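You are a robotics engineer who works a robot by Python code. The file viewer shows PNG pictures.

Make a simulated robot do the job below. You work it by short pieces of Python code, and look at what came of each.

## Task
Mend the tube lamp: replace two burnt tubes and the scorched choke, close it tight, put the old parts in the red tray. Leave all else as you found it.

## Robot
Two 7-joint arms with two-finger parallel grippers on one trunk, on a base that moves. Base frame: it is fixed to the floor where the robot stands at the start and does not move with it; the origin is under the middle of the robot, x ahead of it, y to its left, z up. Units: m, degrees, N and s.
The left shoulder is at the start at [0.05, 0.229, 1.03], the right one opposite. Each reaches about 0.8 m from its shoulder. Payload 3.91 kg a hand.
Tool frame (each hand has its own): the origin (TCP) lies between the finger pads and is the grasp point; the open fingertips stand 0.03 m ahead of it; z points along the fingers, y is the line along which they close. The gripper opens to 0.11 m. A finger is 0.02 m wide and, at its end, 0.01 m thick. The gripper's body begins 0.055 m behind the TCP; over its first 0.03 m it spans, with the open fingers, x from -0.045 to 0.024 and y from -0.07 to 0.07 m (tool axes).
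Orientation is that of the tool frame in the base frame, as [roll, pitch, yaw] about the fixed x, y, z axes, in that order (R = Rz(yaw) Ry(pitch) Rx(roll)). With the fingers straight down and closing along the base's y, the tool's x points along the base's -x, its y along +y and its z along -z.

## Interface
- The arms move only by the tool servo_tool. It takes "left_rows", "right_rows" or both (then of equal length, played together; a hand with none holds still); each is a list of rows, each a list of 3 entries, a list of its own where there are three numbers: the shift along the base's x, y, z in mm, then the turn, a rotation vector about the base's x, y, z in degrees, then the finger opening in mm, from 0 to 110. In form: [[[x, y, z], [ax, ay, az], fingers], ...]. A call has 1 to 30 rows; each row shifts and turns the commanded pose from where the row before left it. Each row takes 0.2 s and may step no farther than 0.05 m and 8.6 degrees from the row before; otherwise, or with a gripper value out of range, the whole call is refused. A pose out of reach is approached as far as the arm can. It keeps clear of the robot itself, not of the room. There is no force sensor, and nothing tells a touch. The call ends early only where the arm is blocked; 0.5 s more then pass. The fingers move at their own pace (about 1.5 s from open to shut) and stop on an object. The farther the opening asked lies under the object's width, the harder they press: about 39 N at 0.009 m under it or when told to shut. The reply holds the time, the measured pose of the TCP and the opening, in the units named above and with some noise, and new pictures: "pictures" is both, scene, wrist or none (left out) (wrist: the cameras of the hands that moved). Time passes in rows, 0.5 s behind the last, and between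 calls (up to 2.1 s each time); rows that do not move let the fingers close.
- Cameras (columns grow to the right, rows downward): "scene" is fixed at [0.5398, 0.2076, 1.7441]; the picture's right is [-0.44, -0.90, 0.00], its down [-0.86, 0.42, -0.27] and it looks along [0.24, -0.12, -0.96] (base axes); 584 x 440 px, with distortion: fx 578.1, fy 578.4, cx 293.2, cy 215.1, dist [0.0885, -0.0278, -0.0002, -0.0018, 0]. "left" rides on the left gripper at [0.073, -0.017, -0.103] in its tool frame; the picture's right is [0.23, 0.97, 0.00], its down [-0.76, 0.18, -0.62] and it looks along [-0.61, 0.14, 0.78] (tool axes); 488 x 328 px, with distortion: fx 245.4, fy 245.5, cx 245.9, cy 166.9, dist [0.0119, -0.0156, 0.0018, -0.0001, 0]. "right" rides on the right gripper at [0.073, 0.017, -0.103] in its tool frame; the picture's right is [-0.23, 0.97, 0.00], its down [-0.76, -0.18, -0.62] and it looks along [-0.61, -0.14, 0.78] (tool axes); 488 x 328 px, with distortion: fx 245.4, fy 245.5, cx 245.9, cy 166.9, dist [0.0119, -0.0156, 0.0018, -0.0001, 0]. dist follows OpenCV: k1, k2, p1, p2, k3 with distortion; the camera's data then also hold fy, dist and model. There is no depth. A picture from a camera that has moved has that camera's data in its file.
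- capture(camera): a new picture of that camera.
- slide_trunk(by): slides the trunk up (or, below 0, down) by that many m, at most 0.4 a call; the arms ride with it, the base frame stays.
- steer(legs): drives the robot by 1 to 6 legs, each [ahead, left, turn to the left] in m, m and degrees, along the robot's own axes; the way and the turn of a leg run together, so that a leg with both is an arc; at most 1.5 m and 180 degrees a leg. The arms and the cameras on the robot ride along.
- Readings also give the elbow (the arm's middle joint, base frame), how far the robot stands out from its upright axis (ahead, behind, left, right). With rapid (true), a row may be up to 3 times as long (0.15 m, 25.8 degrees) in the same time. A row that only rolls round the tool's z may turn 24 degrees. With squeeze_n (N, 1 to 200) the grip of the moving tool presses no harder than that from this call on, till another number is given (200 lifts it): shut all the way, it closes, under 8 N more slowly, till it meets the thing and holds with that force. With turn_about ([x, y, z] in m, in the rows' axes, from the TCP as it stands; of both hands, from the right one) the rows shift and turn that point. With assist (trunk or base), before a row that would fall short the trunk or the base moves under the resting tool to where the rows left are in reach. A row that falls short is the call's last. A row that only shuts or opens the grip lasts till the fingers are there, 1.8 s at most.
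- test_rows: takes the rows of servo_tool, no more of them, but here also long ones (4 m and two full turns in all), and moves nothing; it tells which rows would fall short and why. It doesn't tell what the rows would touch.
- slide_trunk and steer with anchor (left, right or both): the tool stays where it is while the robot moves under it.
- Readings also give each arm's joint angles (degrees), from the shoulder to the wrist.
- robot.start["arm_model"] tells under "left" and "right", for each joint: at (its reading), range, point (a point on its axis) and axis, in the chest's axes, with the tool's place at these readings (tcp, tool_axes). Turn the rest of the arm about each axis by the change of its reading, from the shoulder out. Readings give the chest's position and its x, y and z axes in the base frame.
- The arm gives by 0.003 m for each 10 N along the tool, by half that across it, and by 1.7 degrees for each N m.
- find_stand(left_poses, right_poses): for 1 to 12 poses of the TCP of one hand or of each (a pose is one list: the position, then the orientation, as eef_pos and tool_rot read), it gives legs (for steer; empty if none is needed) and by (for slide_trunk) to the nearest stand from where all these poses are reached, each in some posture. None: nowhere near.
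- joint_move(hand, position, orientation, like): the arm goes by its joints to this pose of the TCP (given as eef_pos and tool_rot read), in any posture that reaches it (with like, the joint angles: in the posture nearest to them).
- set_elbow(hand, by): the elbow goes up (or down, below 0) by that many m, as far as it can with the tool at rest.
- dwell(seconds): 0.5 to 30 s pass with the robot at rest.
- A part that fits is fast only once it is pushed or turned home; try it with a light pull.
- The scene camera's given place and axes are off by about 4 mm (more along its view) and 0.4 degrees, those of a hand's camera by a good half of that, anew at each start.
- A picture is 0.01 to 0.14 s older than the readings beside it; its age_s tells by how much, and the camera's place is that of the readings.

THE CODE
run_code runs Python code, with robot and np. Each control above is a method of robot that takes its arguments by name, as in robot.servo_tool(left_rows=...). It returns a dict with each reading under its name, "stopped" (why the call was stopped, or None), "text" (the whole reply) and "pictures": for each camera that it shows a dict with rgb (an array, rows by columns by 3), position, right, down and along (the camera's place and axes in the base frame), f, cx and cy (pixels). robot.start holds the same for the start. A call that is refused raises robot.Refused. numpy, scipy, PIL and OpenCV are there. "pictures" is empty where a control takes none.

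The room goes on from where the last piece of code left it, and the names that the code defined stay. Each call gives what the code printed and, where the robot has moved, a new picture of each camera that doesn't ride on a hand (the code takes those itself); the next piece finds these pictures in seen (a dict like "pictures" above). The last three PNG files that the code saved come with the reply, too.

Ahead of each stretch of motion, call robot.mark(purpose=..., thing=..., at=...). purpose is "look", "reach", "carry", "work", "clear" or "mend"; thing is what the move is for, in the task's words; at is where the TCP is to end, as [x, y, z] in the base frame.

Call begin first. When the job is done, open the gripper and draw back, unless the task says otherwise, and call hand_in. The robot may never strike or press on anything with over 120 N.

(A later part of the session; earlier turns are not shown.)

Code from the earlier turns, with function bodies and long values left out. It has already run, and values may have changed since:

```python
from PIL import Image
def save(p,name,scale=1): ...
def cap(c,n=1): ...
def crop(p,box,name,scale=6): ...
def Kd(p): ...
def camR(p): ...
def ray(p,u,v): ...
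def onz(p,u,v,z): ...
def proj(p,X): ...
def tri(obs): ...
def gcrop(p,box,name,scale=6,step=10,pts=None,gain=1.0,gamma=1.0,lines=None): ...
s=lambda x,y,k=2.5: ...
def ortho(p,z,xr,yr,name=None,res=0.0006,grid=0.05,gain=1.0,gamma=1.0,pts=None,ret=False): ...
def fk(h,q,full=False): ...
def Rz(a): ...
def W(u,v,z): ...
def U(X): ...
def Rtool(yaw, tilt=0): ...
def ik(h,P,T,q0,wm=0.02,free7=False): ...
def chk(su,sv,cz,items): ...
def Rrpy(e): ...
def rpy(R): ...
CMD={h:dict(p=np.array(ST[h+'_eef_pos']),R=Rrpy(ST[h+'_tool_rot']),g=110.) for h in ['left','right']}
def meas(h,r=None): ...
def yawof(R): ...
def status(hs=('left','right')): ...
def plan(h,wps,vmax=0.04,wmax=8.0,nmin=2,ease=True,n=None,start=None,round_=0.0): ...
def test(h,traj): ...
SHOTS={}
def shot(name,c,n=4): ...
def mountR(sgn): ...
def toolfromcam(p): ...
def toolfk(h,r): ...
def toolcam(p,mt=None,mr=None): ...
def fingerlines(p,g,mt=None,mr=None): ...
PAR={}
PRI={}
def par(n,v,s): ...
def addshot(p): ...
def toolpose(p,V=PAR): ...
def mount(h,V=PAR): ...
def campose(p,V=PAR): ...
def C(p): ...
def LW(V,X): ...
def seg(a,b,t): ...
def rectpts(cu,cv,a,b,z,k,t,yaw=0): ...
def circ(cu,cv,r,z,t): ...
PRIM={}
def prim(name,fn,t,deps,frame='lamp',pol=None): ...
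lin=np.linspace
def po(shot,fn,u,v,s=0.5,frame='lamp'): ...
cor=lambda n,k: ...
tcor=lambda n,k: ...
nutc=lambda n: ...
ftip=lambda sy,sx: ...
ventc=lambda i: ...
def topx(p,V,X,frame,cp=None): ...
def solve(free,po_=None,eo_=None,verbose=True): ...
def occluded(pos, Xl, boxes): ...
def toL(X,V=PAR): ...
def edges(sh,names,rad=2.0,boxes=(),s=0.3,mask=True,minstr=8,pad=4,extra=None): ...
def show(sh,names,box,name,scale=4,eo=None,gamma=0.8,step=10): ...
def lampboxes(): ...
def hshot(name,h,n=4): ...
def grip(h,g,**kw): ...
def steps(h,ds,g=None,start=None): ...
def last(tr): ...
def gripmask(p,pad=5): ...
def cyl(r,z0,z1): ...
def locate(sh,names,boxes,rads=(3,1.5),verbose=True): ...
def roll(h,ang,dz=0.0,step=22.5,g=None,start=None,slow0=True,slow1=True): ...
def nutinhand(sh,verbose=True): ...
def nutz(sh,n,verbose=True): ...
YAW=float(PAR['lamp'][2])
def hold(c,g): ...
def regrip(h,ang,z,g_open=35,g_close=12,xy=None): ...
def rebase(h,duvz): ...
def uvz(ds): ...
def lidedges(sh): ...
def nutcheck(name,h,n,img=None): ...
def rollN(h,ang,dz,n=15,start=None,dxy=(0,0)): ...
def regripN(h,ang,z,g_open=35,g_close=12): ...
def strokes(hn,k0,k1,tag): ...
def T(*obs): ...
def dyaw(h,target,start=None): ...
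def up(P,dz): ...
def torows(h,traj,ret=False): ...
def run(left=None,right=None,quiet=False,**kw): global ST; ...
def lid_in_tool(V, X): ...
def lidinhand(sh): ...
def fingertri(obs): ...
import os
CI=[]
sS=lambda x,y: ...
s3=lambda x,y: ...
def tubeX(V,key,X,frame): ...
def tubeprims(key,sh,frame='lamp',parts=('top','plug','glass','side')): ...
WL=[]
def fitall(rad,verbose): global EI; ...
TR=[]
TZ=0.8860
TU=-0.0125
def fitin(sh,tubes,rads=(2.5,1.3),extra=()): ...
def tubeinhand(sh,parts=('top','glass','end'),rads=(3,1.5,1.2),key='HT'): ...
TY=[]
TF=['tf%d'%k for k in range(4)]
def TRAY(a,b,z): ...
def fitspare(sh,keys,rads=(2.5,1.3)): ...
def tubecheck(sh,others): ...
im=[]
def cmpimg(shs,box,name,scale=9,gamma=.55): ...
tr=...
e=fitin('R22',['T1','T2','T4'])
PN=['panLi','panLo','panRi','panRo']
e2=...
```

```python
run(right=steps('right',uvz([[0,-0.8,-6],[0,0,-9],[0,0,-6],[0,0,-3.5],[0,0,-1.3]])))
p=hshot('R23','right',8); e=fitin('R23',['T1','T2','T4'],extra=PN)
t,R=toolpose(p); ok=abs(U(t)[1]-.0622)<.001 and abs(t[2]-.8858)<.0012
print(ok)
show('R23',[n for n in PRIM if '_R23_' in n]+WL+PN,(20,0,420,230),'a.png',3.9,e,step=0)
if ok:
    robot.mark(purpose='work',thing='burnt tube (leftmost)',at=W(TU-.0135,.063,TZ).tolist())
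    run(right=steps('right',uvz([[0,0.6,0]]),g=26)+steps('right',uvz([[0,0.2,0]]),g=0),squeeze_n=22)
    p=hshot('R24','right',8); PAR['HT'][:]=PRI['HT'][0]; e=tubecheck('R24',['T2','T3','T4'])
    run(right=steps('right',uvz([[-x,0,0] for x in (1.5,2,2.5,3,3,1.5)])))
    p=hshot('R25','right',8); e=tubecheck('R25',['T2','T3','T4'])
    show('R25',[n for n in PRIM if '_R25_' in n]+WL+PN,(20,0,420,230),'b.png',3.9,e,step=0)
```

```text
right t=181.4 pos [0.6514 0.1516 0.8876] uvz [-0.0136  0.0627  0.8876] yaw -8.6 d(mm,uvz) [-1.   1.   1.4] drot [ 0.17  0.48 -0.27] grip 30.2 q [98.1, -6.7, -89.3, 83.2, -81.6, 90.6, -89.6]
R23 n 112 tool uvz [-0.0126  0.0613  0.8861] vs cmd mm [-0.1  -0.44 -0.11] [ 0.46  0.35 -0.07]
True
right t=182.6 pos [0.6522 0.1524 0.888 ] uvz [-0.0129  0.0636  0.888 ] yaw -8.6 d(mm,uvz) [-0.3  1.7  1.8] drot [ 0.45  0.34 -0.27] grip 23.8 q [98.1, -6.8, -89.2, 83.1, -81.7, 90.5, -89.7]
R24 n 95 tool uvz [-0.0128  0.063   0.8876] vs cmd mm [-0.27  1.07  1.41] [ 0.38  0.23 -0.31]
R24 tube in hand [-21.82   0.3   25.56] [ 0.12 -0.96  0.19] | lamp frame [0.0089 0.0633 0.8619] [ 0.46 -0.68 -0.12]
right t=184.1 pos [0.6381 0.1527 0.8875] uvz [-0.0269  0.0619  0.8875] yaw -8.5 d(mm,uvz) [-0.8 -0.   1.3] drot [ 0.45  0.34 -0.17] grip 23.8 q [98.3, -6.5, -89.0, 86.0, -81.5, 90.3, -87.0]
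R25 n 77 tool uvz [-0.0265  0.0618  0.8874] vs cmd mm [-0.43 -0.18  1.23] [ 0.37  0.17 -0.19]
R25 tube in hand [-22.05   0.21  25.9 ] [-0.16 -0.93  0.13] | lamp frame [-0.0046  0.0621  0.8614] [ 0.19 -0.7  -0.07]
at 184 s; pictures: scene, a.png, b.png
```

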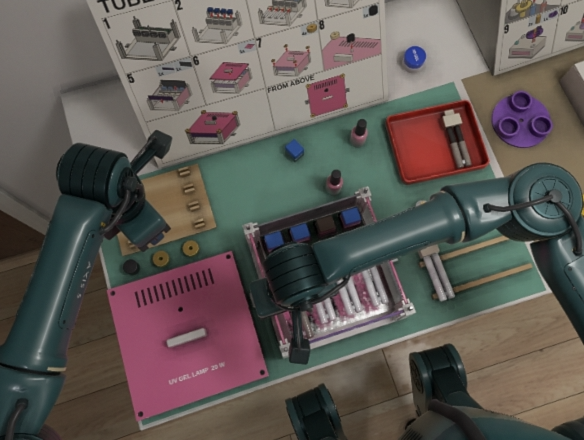

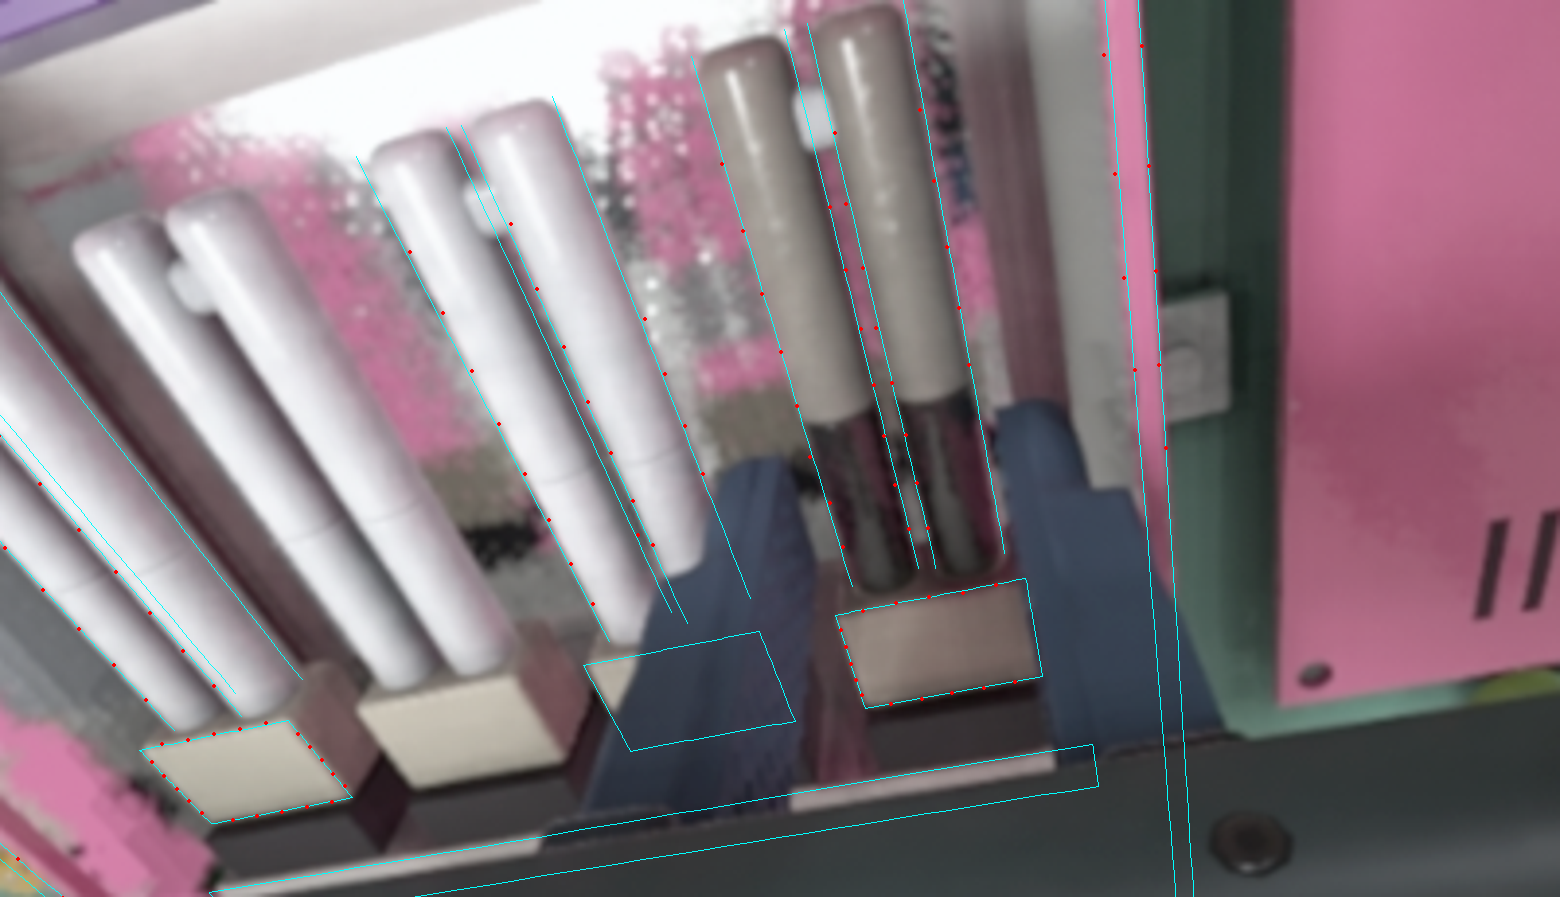

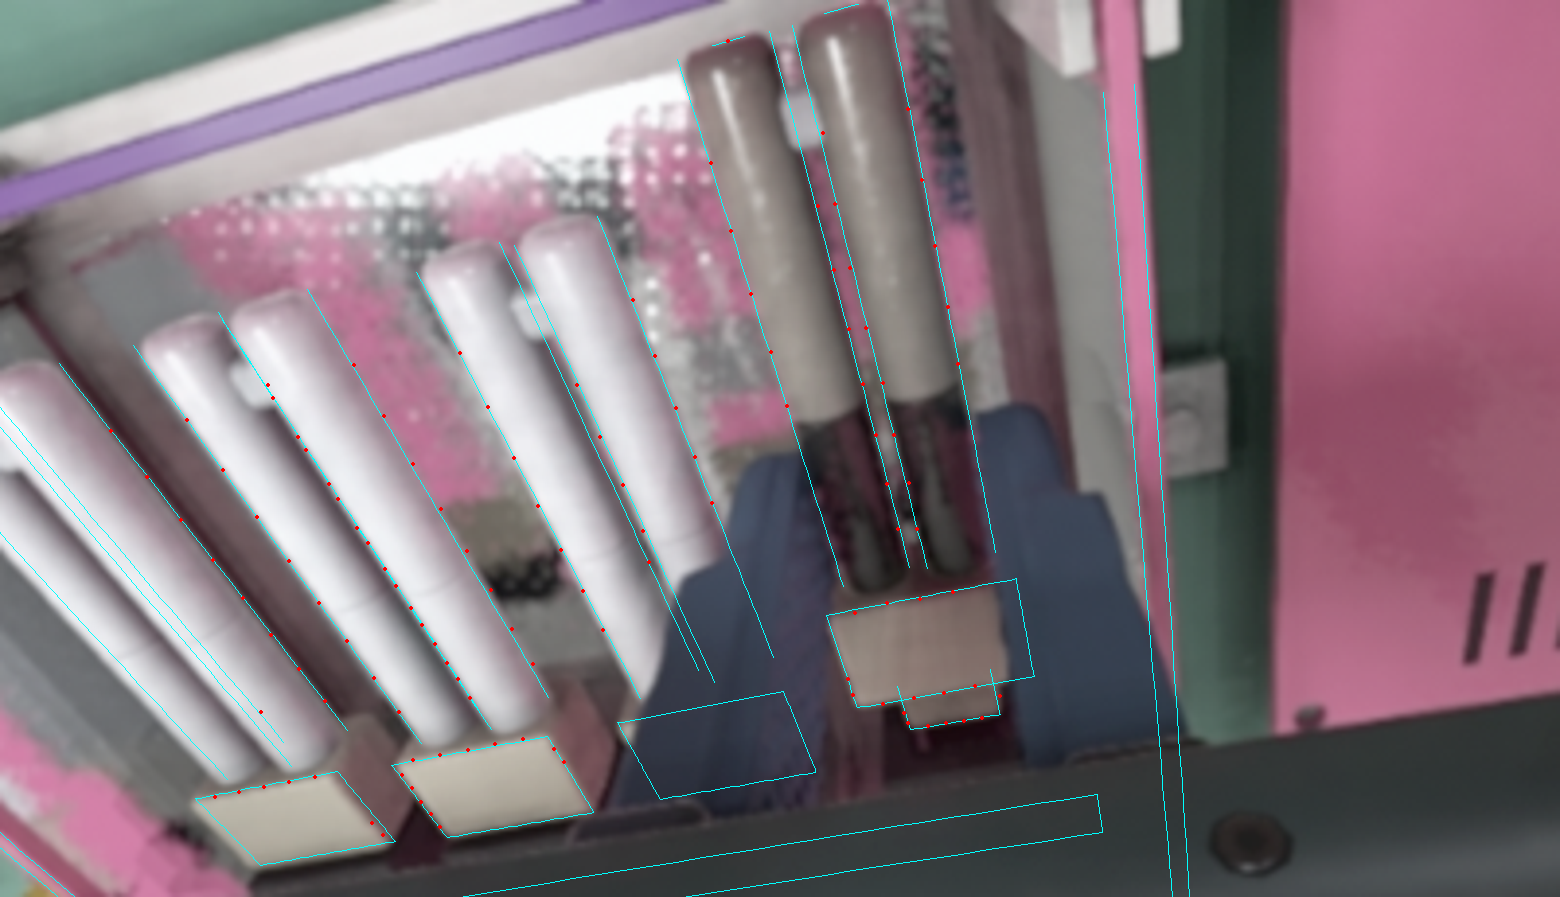

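```python
T1_PRE=dict(CMD['right'])
tgt=TRAY(.0105,.008,.8383)
robot.mark(purpose='carry',thing='burnt tube (leftmost)',at=tgt.tolist())
tr=steps('right',[[0,0,z] for z in (5,12,18,20)])
c=last(tr)
tr+=plan('right',[(up(c['p'],.015),None,None),(W(0.125,-0.175,0.953),-5.3,None),(up(tgt,.06),None,None),(up(tgt,.012),None,None)],start=c,vmax=.038,round_=.6)
tr+=steps('right',[[0,0,z] for z in (-6.5,-3.5,-2)],start=last(tr))
print(np.array([U(t[0]) for t in tr]))
run(right=tr)
p=hshot('R26','right',8); e=tubeinhand('R26')
show('R26',[n for n in PRIM if '_R26_' in n]+TY+TF,(60,0,460,230),'a.png',3.9,e,step=0)
```

```text
[[-0.0261  0.0619  0.8912]
 [-0.0261  0.0619  0.9032]
 [-0.0261  0.0619  0.9212]
 [-0.0261  0.0619  0.9412]
 [-0.0225  0.0563  0.9522]
 [-0.0055  0.0296  0.9558]
 [ 0.0136 -0.0004  0.9554]
 [ 0.0328 -0.0304  0.955 ]
 [ 0.0519 -0.0603  0.9545]
 [ 0.071  -0.0903  0.9541]
 [ 0.0901 -0.1203  0.9537]
 [ 0.1092 -0.1503  0.9533]
 [ 0.1275 -0.1791  0.9477]
 [ 0.1437 -0.2053  0.931 ]
 [ 0.1596 -0.231   0.9123]
 [ 0.1702 -0.2482  0.8881]
 [ 0.1715 -0.2503  0.8627]
 [ 0.1715 -0.2503  0.8503]
 [ 0.1715 -0.2503  0.8438]
 [ 0.1715 -0.2503  0.8403]
 [ 0.1715 -0.2503  0.8383]]
right t=188.5 pos [ 0.7889 -0.1834  0.8395] uvz [ 0.171  -0.2488  0.8395] yaw -13.7 d(mm,uvz) [-0.5  1.5  1.2] drot [ 0.   -0.   -0.07] grip 23.8 q [90.8, 32.1, -90.3, 75.6, -89.3, 90.3, -130.9]
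R26 tube in hand [-21.7    0.04  25.51] [-1.44 -0.01 -0.28] | lamp frame [ 0.1928 -0.2512  0.8135] [-1.39  0.07 -5.59]
at 189 s; pictures: scene, a.png
```

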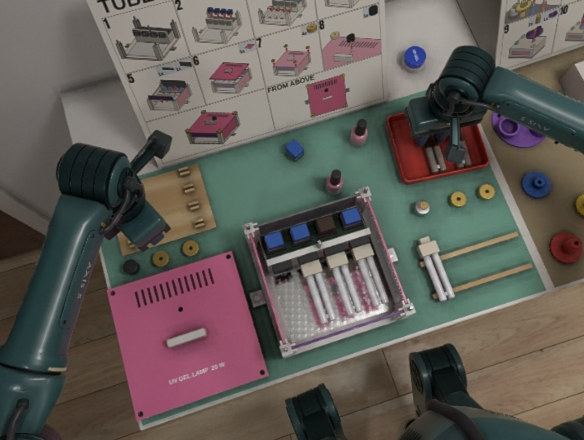

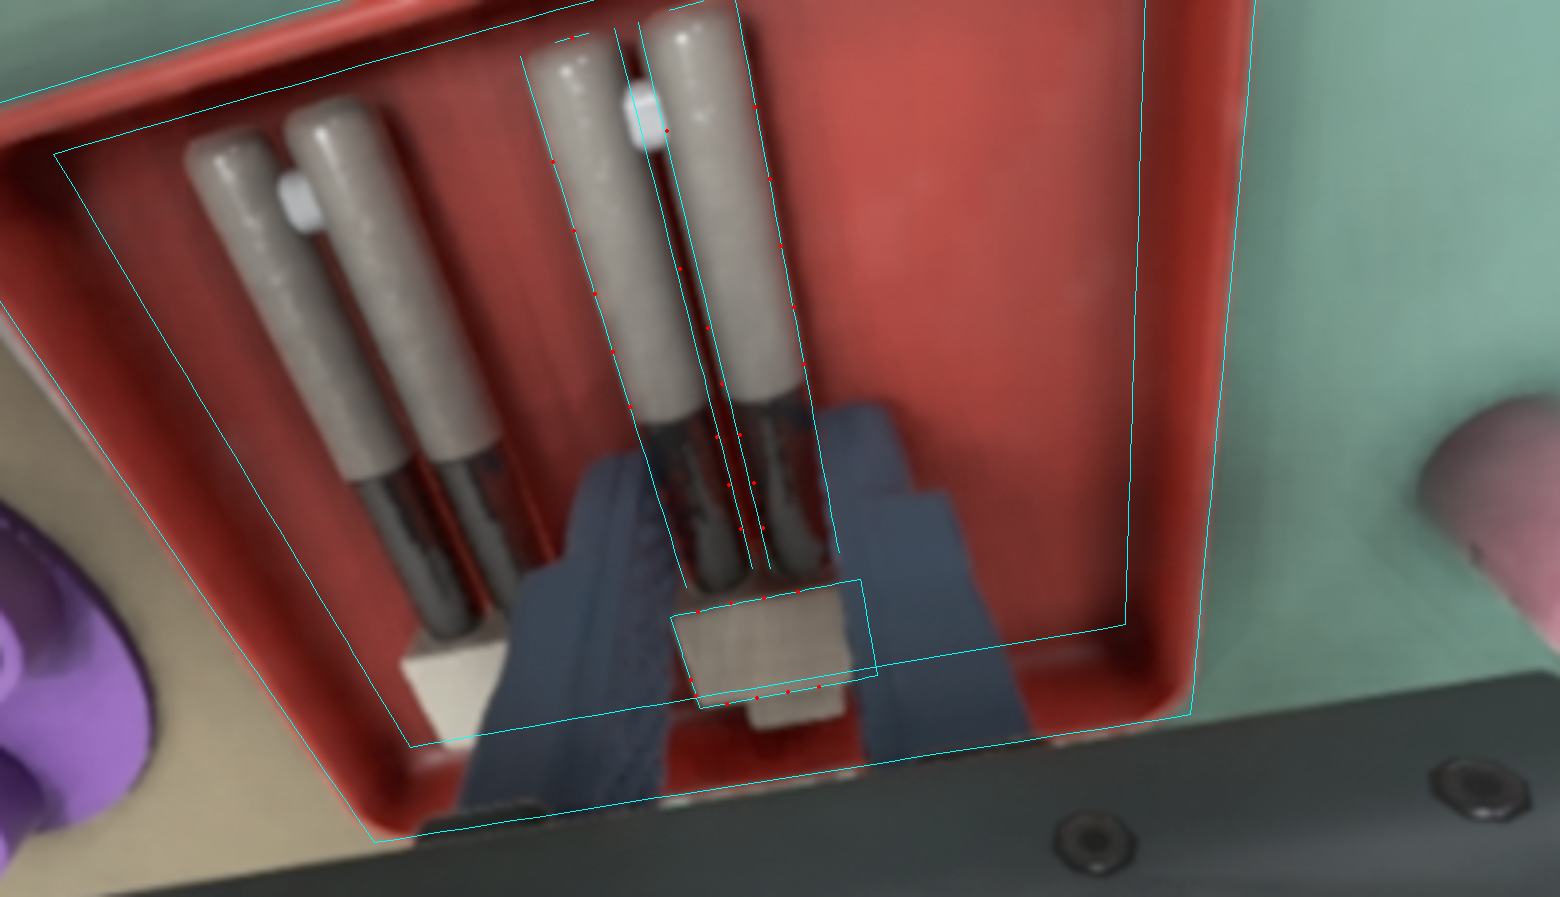

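```python
robot.mark(purpose='clear',thing='burnt tube (leftmost)',at=up(tgt,.05).tolist())
run(right=hold(CMD['right'],31),quiet=True)
g1=W(-.0327,-.1738,0.8429)
robot.mark(purpose='reach',thing='spare tube',at=g1.tolist())
tr=plan('right',[(up(tgt,.05),None,31),(W(-.0327,-.1738,0.89),Rtool(YAW),35),(up(g1,.01),None,35)],vmax=.036,round_=.6)
tr+=steps('right',[[0,0,z] for z in (-6,-3,-1)],start=last(tr))
run(right=tr)
p=hshot('R27','right',8)
e=fitspare('R27',['N1']); PAR['HT'][:]=PRI['HT'][0]; tubeinhand('R27',parts=('top','glass','plug','end'))
show('R27',[n for n in PRIM if '_R27_' in n and n[0]=='N']+TR,(60,0,460,230),'a.png',3.9,e,step=0)
```

```text
right t=192.0 pos [ 0.5982 -0.0784  0.8435] uvz [-0.0329 -0.1725  0.8435] yaw -8.6 d(mm,uvz) [-0.2  1.3  0.6] drot [ 0.23  0.17 -0.27] grip 34.9 q [91.6, 38.4, -90.3, 123.4, -88.3, 89.6, -94.5]
R27 n 95 tool uvz [-0.0327 -0.1737  0.8432] vs cmd mm [-0.03  0.13  0.3 ] [ 0.37  0.19 -0.17]
R27 tube in hand [-20.89  -0.26  24.48] [-0.38 -0.36  0.14] | lamp frame [-0.0119 -0.1738  0.8186] [-0.04 -0.12 -0.03]
at 192 s; pictures: scene, a.png
```

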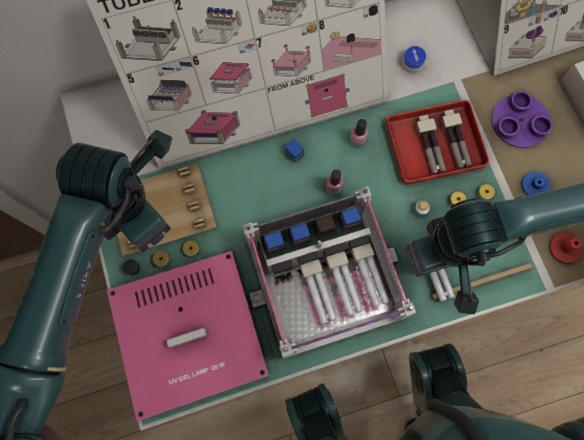

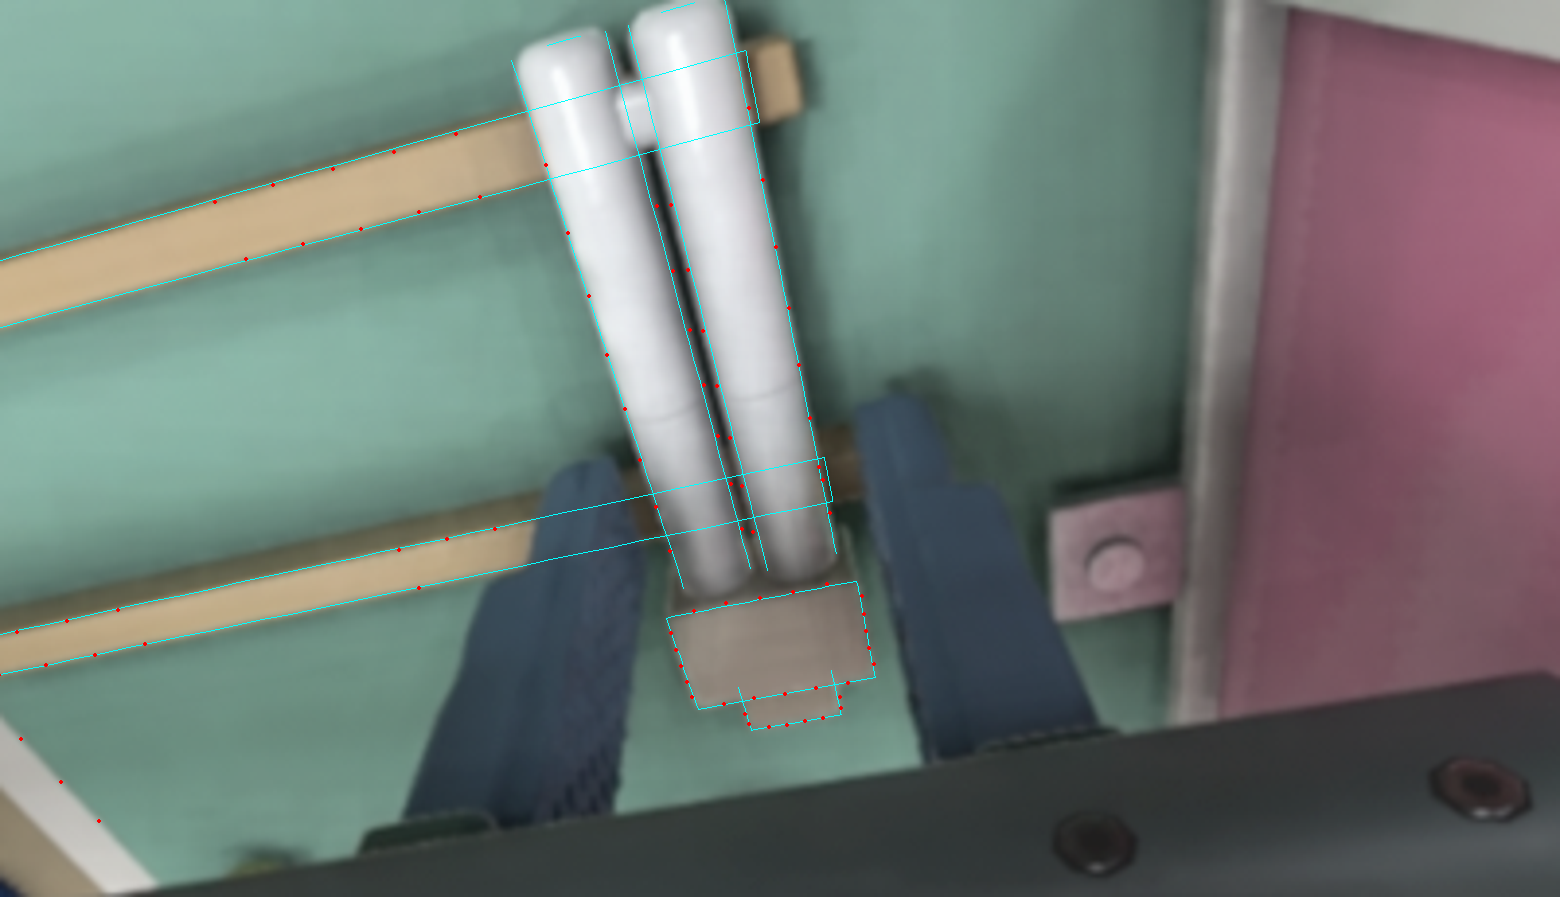

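```python
run(right=steps('right',uvz([[0,-0.2,0]]),g=27)+steps('right',uvz([[0,0,0]]),g=0),squeeze_n=22)
pre=W(-.0261,.0628,0.8862)
robot.mark(purpose='carry',thing='spare tube',at=pre.tolist())
tr=steps('right',[[0,0,z] for z in (5,12)])
tr+=plan('right',[(W(-.0325,-.174,0.925),None,None),(W(-.031,-.135,0.956),None,None),(W(-.0261,.0628,0.952),None,None),(up(pre,.042),None,None)],start=last(tr),vmax=.036,round_=.6)
print(np.array([U(t[0]) for t in tr]))
run(right=tr)
p=hshot('R28','right',8); e=tubecheck('R28',['T2','T3','T4'])
show('R28',[n for n in PRIM if '_R28_' in n]+WL+CI,(20,0,420,230),'a.png',3.9,e,step=0)
```

```text
right t=193.3 pos [ 0.5974 -0.0787  0.8438] uvz [-0.0336 -0.173   0.8438] yaw -8.6 d(mm,uvz) [-0.9  0.8  0.9] drot [ 0.23  0.17 -0.27] grip 24.3 q [91.6, 38.5, -90.3, 123.4, -88.3, 89.6, -94.7]
[[-0.0327 -0.1738  0.8479]
 [-0.0327 -0.1738  0.8599]
 [-0.0327 -0.1739  0.8774]
 [-0.0325 -0.1727  0.9119]
 [-0.0318 -0.1563  0.939 ]
 [-0.0308 -0.1266  0.954 ]
 [-0.0299 -0.0922  0.9551]
 [-0.0291 -0.0571  0.9544]
 [-0.0282 -0.0221  0.9537]
 [-0.0273  0.013   0.953 ]
 [-0.0265  0.0471  0.9513]
 [-0.0261  0.0627  0.9404]
 [-0.0261  0.0628  0.9282]]
right t=196.4 pos [0.6372 0.1543 0.9286] uvz [-0.028   0.0634  0.9286] yaw -8.6 d(mm,uvz) [-1.9  0.6  0.4] drot [ 0.23  0.17 -0.27] grip 24.3 q [102.7, -6.8, -86.3, 84.0, -77.5, 93.1, -87.9]
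R28 n 125 tool uvz [-0.0256  0.0622  0.9277] vs cmd mm [ 0.5  -0.54 -0.54] [ 0.49  0.02 -0.13]
R28 tube in hand [-22.3    0.15  25.38] [-0.31 -0.36 -0.17] | lamp frame [-0.0034  0.0625  0.9022] [ 0.17 -0.28 -0.3 ]
at 196 s; pictures: scene, a.png
```

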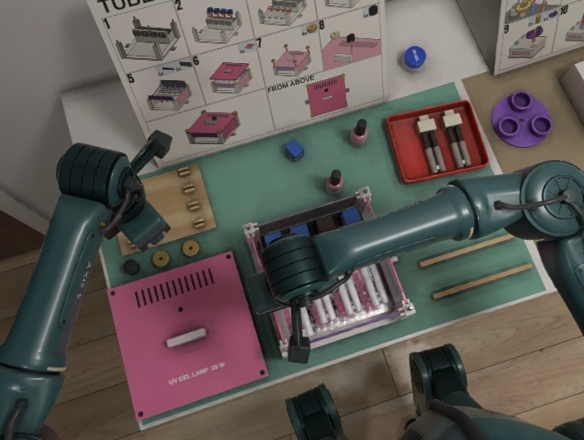

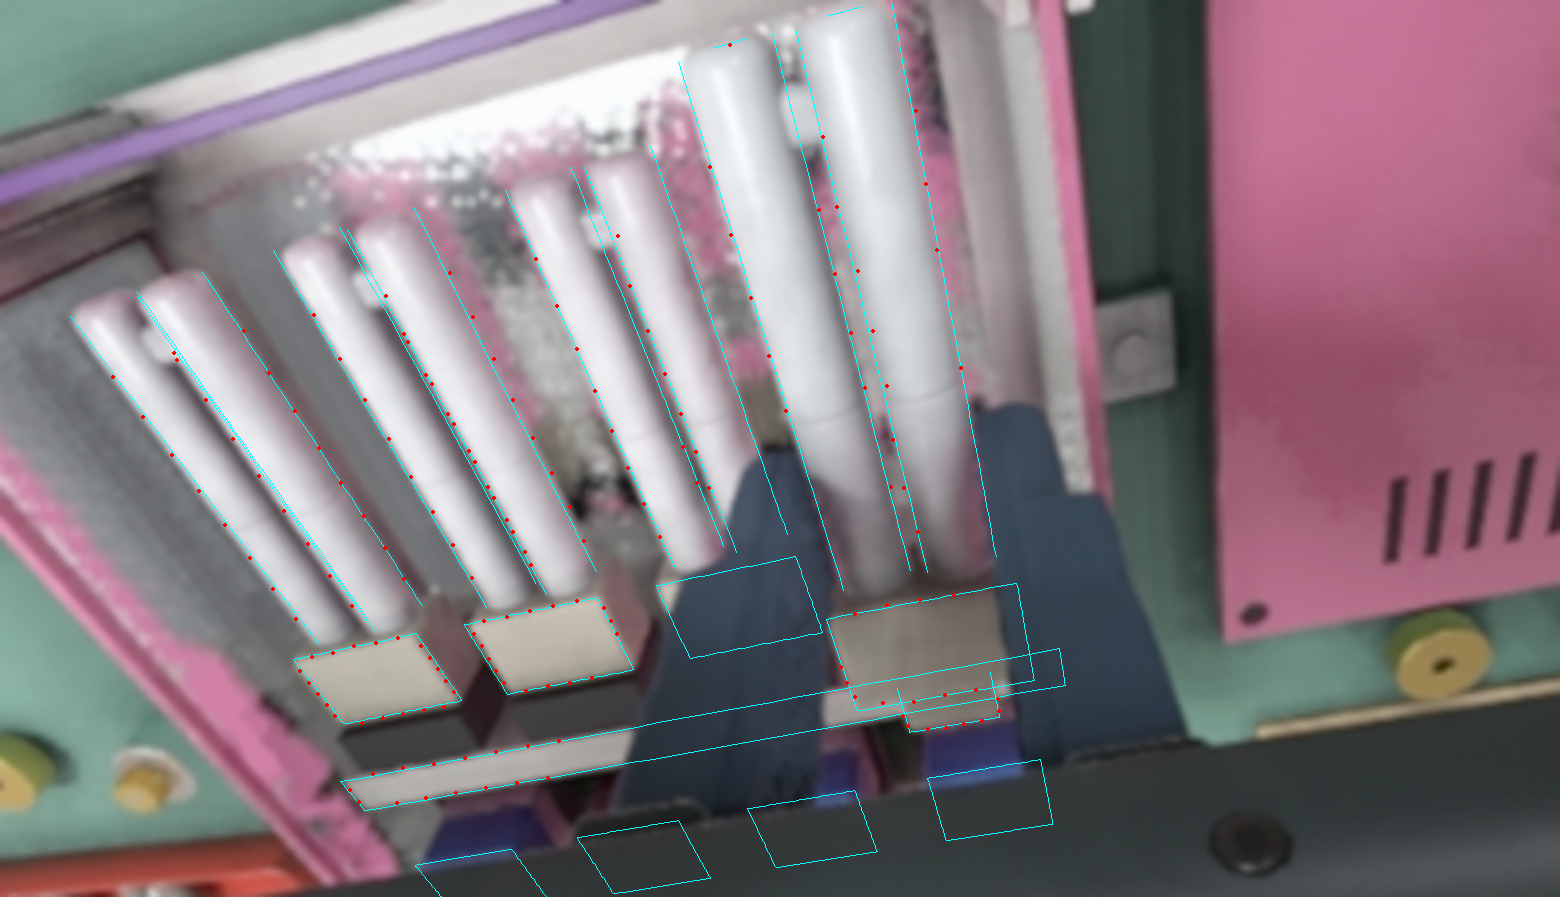

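```python
run(right=steps('right',uvz([[-0.6,0.1,-9],[-0.4,0,-14],[0,0,-10],[0,0,-5.5],[0,0,-2.5],[0,0,-1]])))
p=hshot('R29','right',8); tubecheck('R25',['T2','T3','T4']); e=tubecheck('R29',['T2','T3','T4'])
cmpimg(('R25','R29'),(130,140,300,212),'a.png',8.5)
```

```text
right t=197.9 pos [0.6383 0.1548 0.8866] uvz [-0.027   0.064   0.8866] yaw -8.6 d(mm,uvz) [0.2 1.2 0.4] drot [ 0.23  0.17 -0.27] grip 24.3 q [98.9, -6.7, -89.9, 85.9, -80.9, 89.4, -86.9]
R25 n 77 tool uvz [-0.0265  0.0618  0.8874] vs cmd mm [-0.43 -0.18  1.23] [ 0.37  0.17 -0.19]
R25 tube in hand [-22.04   0.21  25.89] [-0.16 -0.92  0.13] | lamp frame [-0.0046  0.0621  0.8615] [ 0.18 -0.7  -0.07]
R29 n 78 tool uvz [-0.0272  0.0631  0.887 ] vs cmd mm [-0.06  0.28  0.81] [ 0.26  0.11 -0.25]
R29 tube in hand [-21.77   0.31  24.95] [ 0.92 -0.48  0.13] | lamp frame [-0.0055  0.0634  0.862 ] [ 1.16 -0.34 -0.12]
at 198 s; pictures: scene, a.png
```

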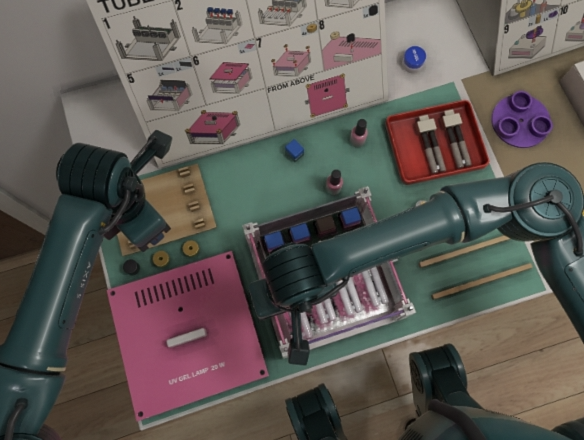

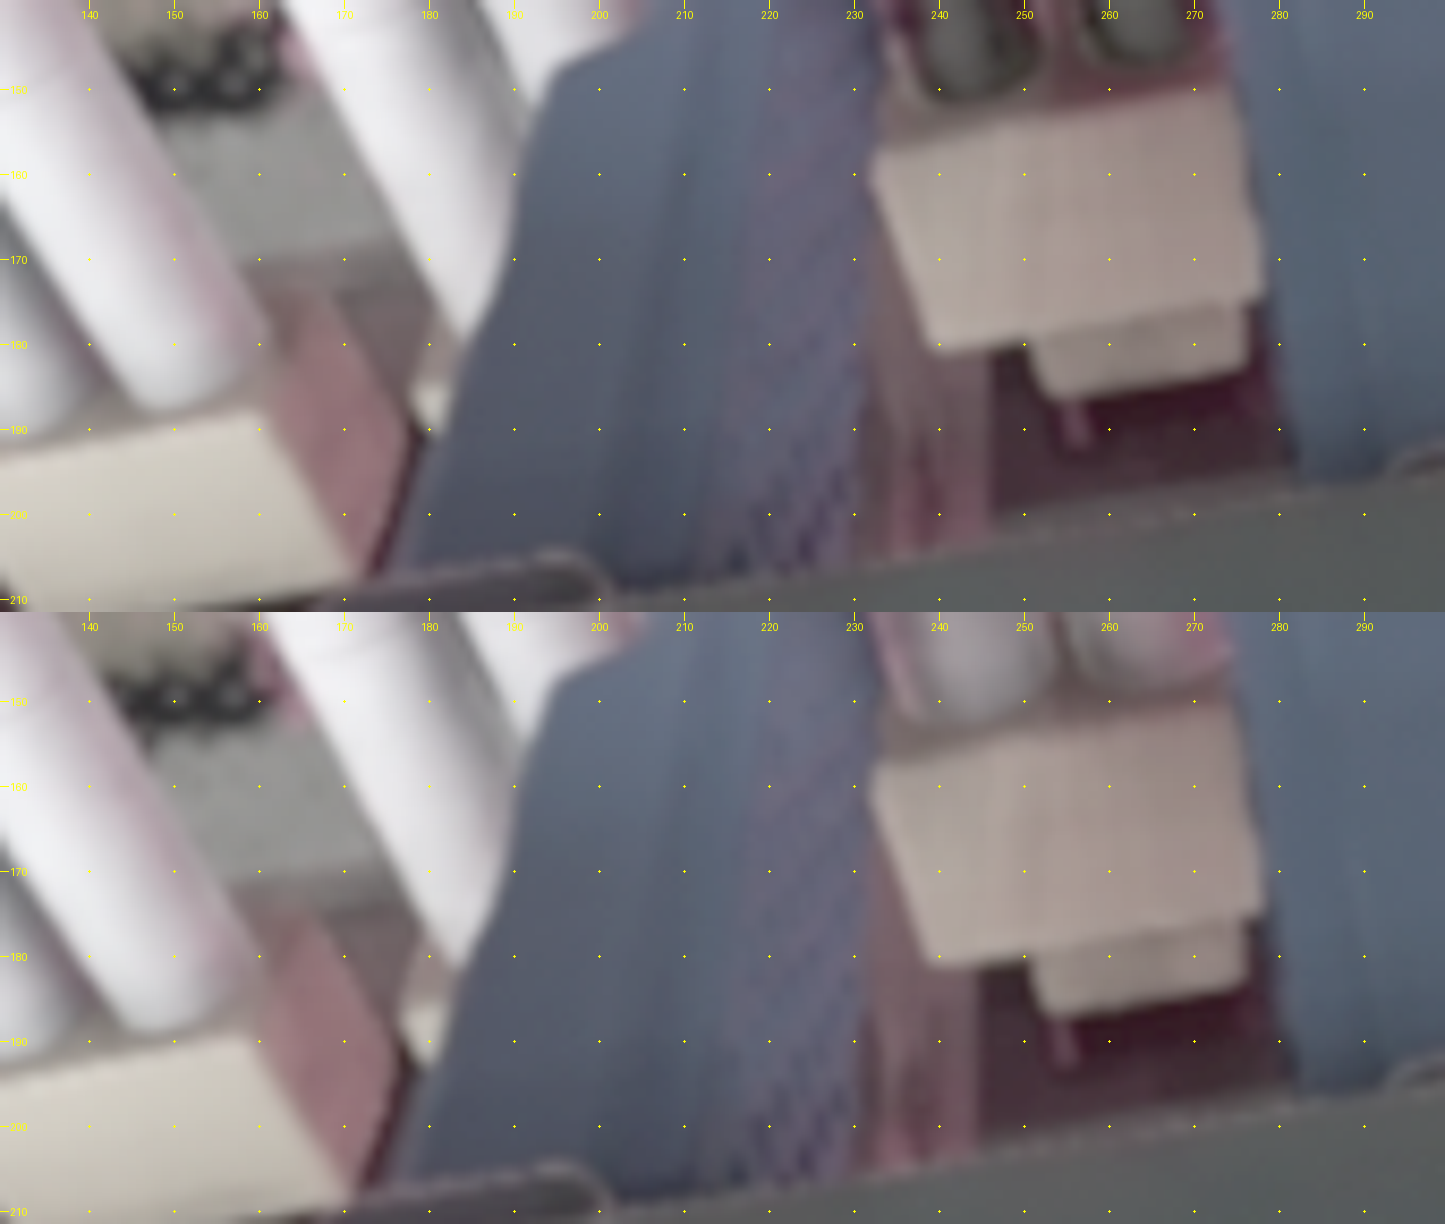

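```python
robot.mark(purpose='work',thing='spare tube',at=W(-.0125,.063,.886).tolist())
run(right=steps('right',uvz([[1.5,-0.1,0],[2,0,0],[2.5,0,0],[3,0,0],[3,0,0],[2.5,0,0],[1.6,0,0],[0.9,0,0]])))
p=hshot('R30','right',8); e=tubecheck('R30',['T2','T3','T4'])
cmpimg(('R24','R30'),(130,130,300,202),'a.png',8.5)
```

```text
right t=199.9 pos [0.6528 0.1514 0.8868] uvz [-0.0121  0.0627  0.8868] yaw -8.5 d(mm,uvz) [-2.   0.1  0.6] drot [ 0.14  0.28 -0.17] grip 24.3 q [98.6, -7.0, -90.2, 82.8, -81.0, 89.7, -90.0]
R30 n 103 tool uvz [-0.0127  0.0631  0.8866] vs cmd mm [-2.56  0.45  0.39] [ 0.09  0.21 -0.23]
R30 tube in hand [-21.44   0.23  24.6 ] [ 0.74 -0.38 -0.04] | lamp frame [0.0086 0.0633 0.8619] [ 0.8  -0.16 -0.27]
at 200 s; pictures: scene, a.png
```

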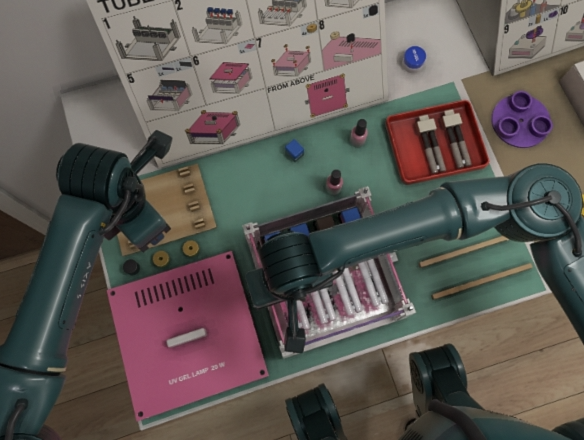

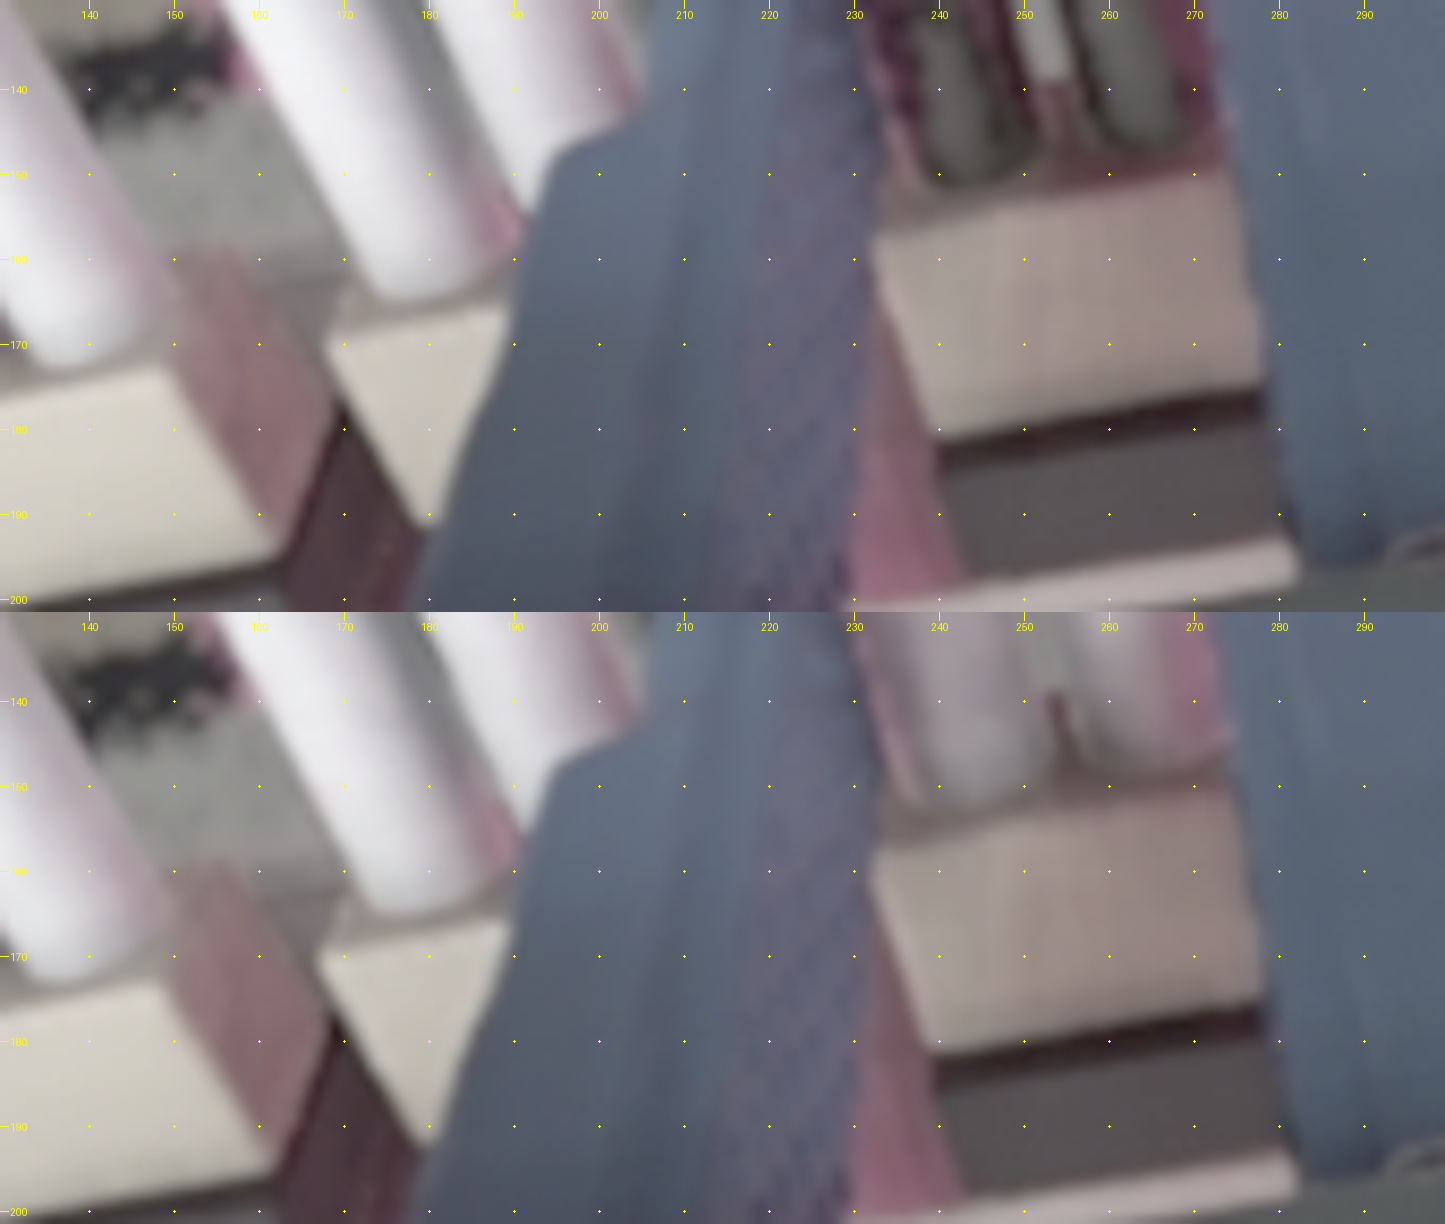

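```python
run(right=steps('right',uvz([[-2.0,0,0],[-1.5,0,0]])))
p=hshot('R31','right',8); e=tubecheck('R31',['T2','T3','T4'])
held=abs(U(toolpose(SHOTS['R31'])[0])[0]-U(toolpose(SHOTS['R30'])[0])[0])<0.0004
print('held',held)
if held:
    robot.mark(purpose='clear',thing='spare tube',at=W(-.0125,.0625,.93).tolist())
    run(right=steps('right',uvz([[0.6,-0.3,0]]),g=29),quiet=True)
    robot.mark(purpose='reach',thing='scorched choke',at=W(.067,-.021,.898).tolist())
    tr=steps('right',[[0,0,6],[0,0,14]])
    tr+=plan('right',[(W(-.0125,.0623,.945),None,29),(W(.067,-.021,.945),None,33),(W(.067,-.021,.918),None,33)],vmax=.028,round_=.55,start=last(tr))
    print(np.array([U(t[0]) for t in tr]))
    run(right=tr)
    p=hshot('R32','right',8); e=fitin('R32',['T1','T2','T3','T4'],extra=PN)
    show('R32',[n for n in PRIM if '_R32_' in n]+WL+CI,(60,0,460,230),'a.png',3.9,e,step=0)
    gcrop(p,(170,70,340,200),'b.png',8,gamma=.55)
```

```text
right t=200.5 pos [0.6527 0.1514 0.8868] uvz [-0.0122  0.0627  0.8868] yaw -8.5 d(mm,uvz) [1.4 0.1 0.6] drot [ 0.13  0.18 -0.17] grip 24.3 q [98.6, -6.9, -90.1, 83.0, -81.1, 89.7, -89.7]
R31 n 102 tool uvz [-0.0127  0.0631  0.8865] vs cmd mm [0.96 0.4  0.32] [ 0.11  0.11 -0.24]
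R31 tube in hand [-21.43   0.22  24.59] [ 0.45 -0.36 -0.04] | lamp frame [0.0087 0.0632 0.8619] [ 0.54 -0.24 -0.29]
held True
[[-0.013   0.0623  0.8922]
 [-0.013   0.0623  0.9062]
 [-0.0128  0.0623  0.9199]
 [-0.0086  0.0582  0.9416]
 [ 0.008   0.0408  0.945 ]
 [ 0.027   0.021   0.945 ]
 [ 0.0459  0.0011  0.945 ]
 [ 0.0627 -0.0165  0.942 ]
 [ 0.067  -0.021   0.9276]
 [ 0.067  -0.021   0.918 ]]
right t=204.2 pos [0.7185 0.0569 0.9178] uvz [ 0.0666 -0.0212  0.9178] yaw -8.3 d(mm,uvz) [-0.4 -0.2 -0.2] drot [ 0.28 -0.14  0.03] grip 32.7 q [99.7, 5.9, -87.8, 80.7, -80.9, 94.4, -104.3]
R32 n 151 tool uvz [ 0.0666 -0.0213  0.9186] vs cmd mm [-0.38 -0.23  0.59] [ 0.24 -0.17 -0.01]
at 204 s; pictures: scene, a.png, b.png
```

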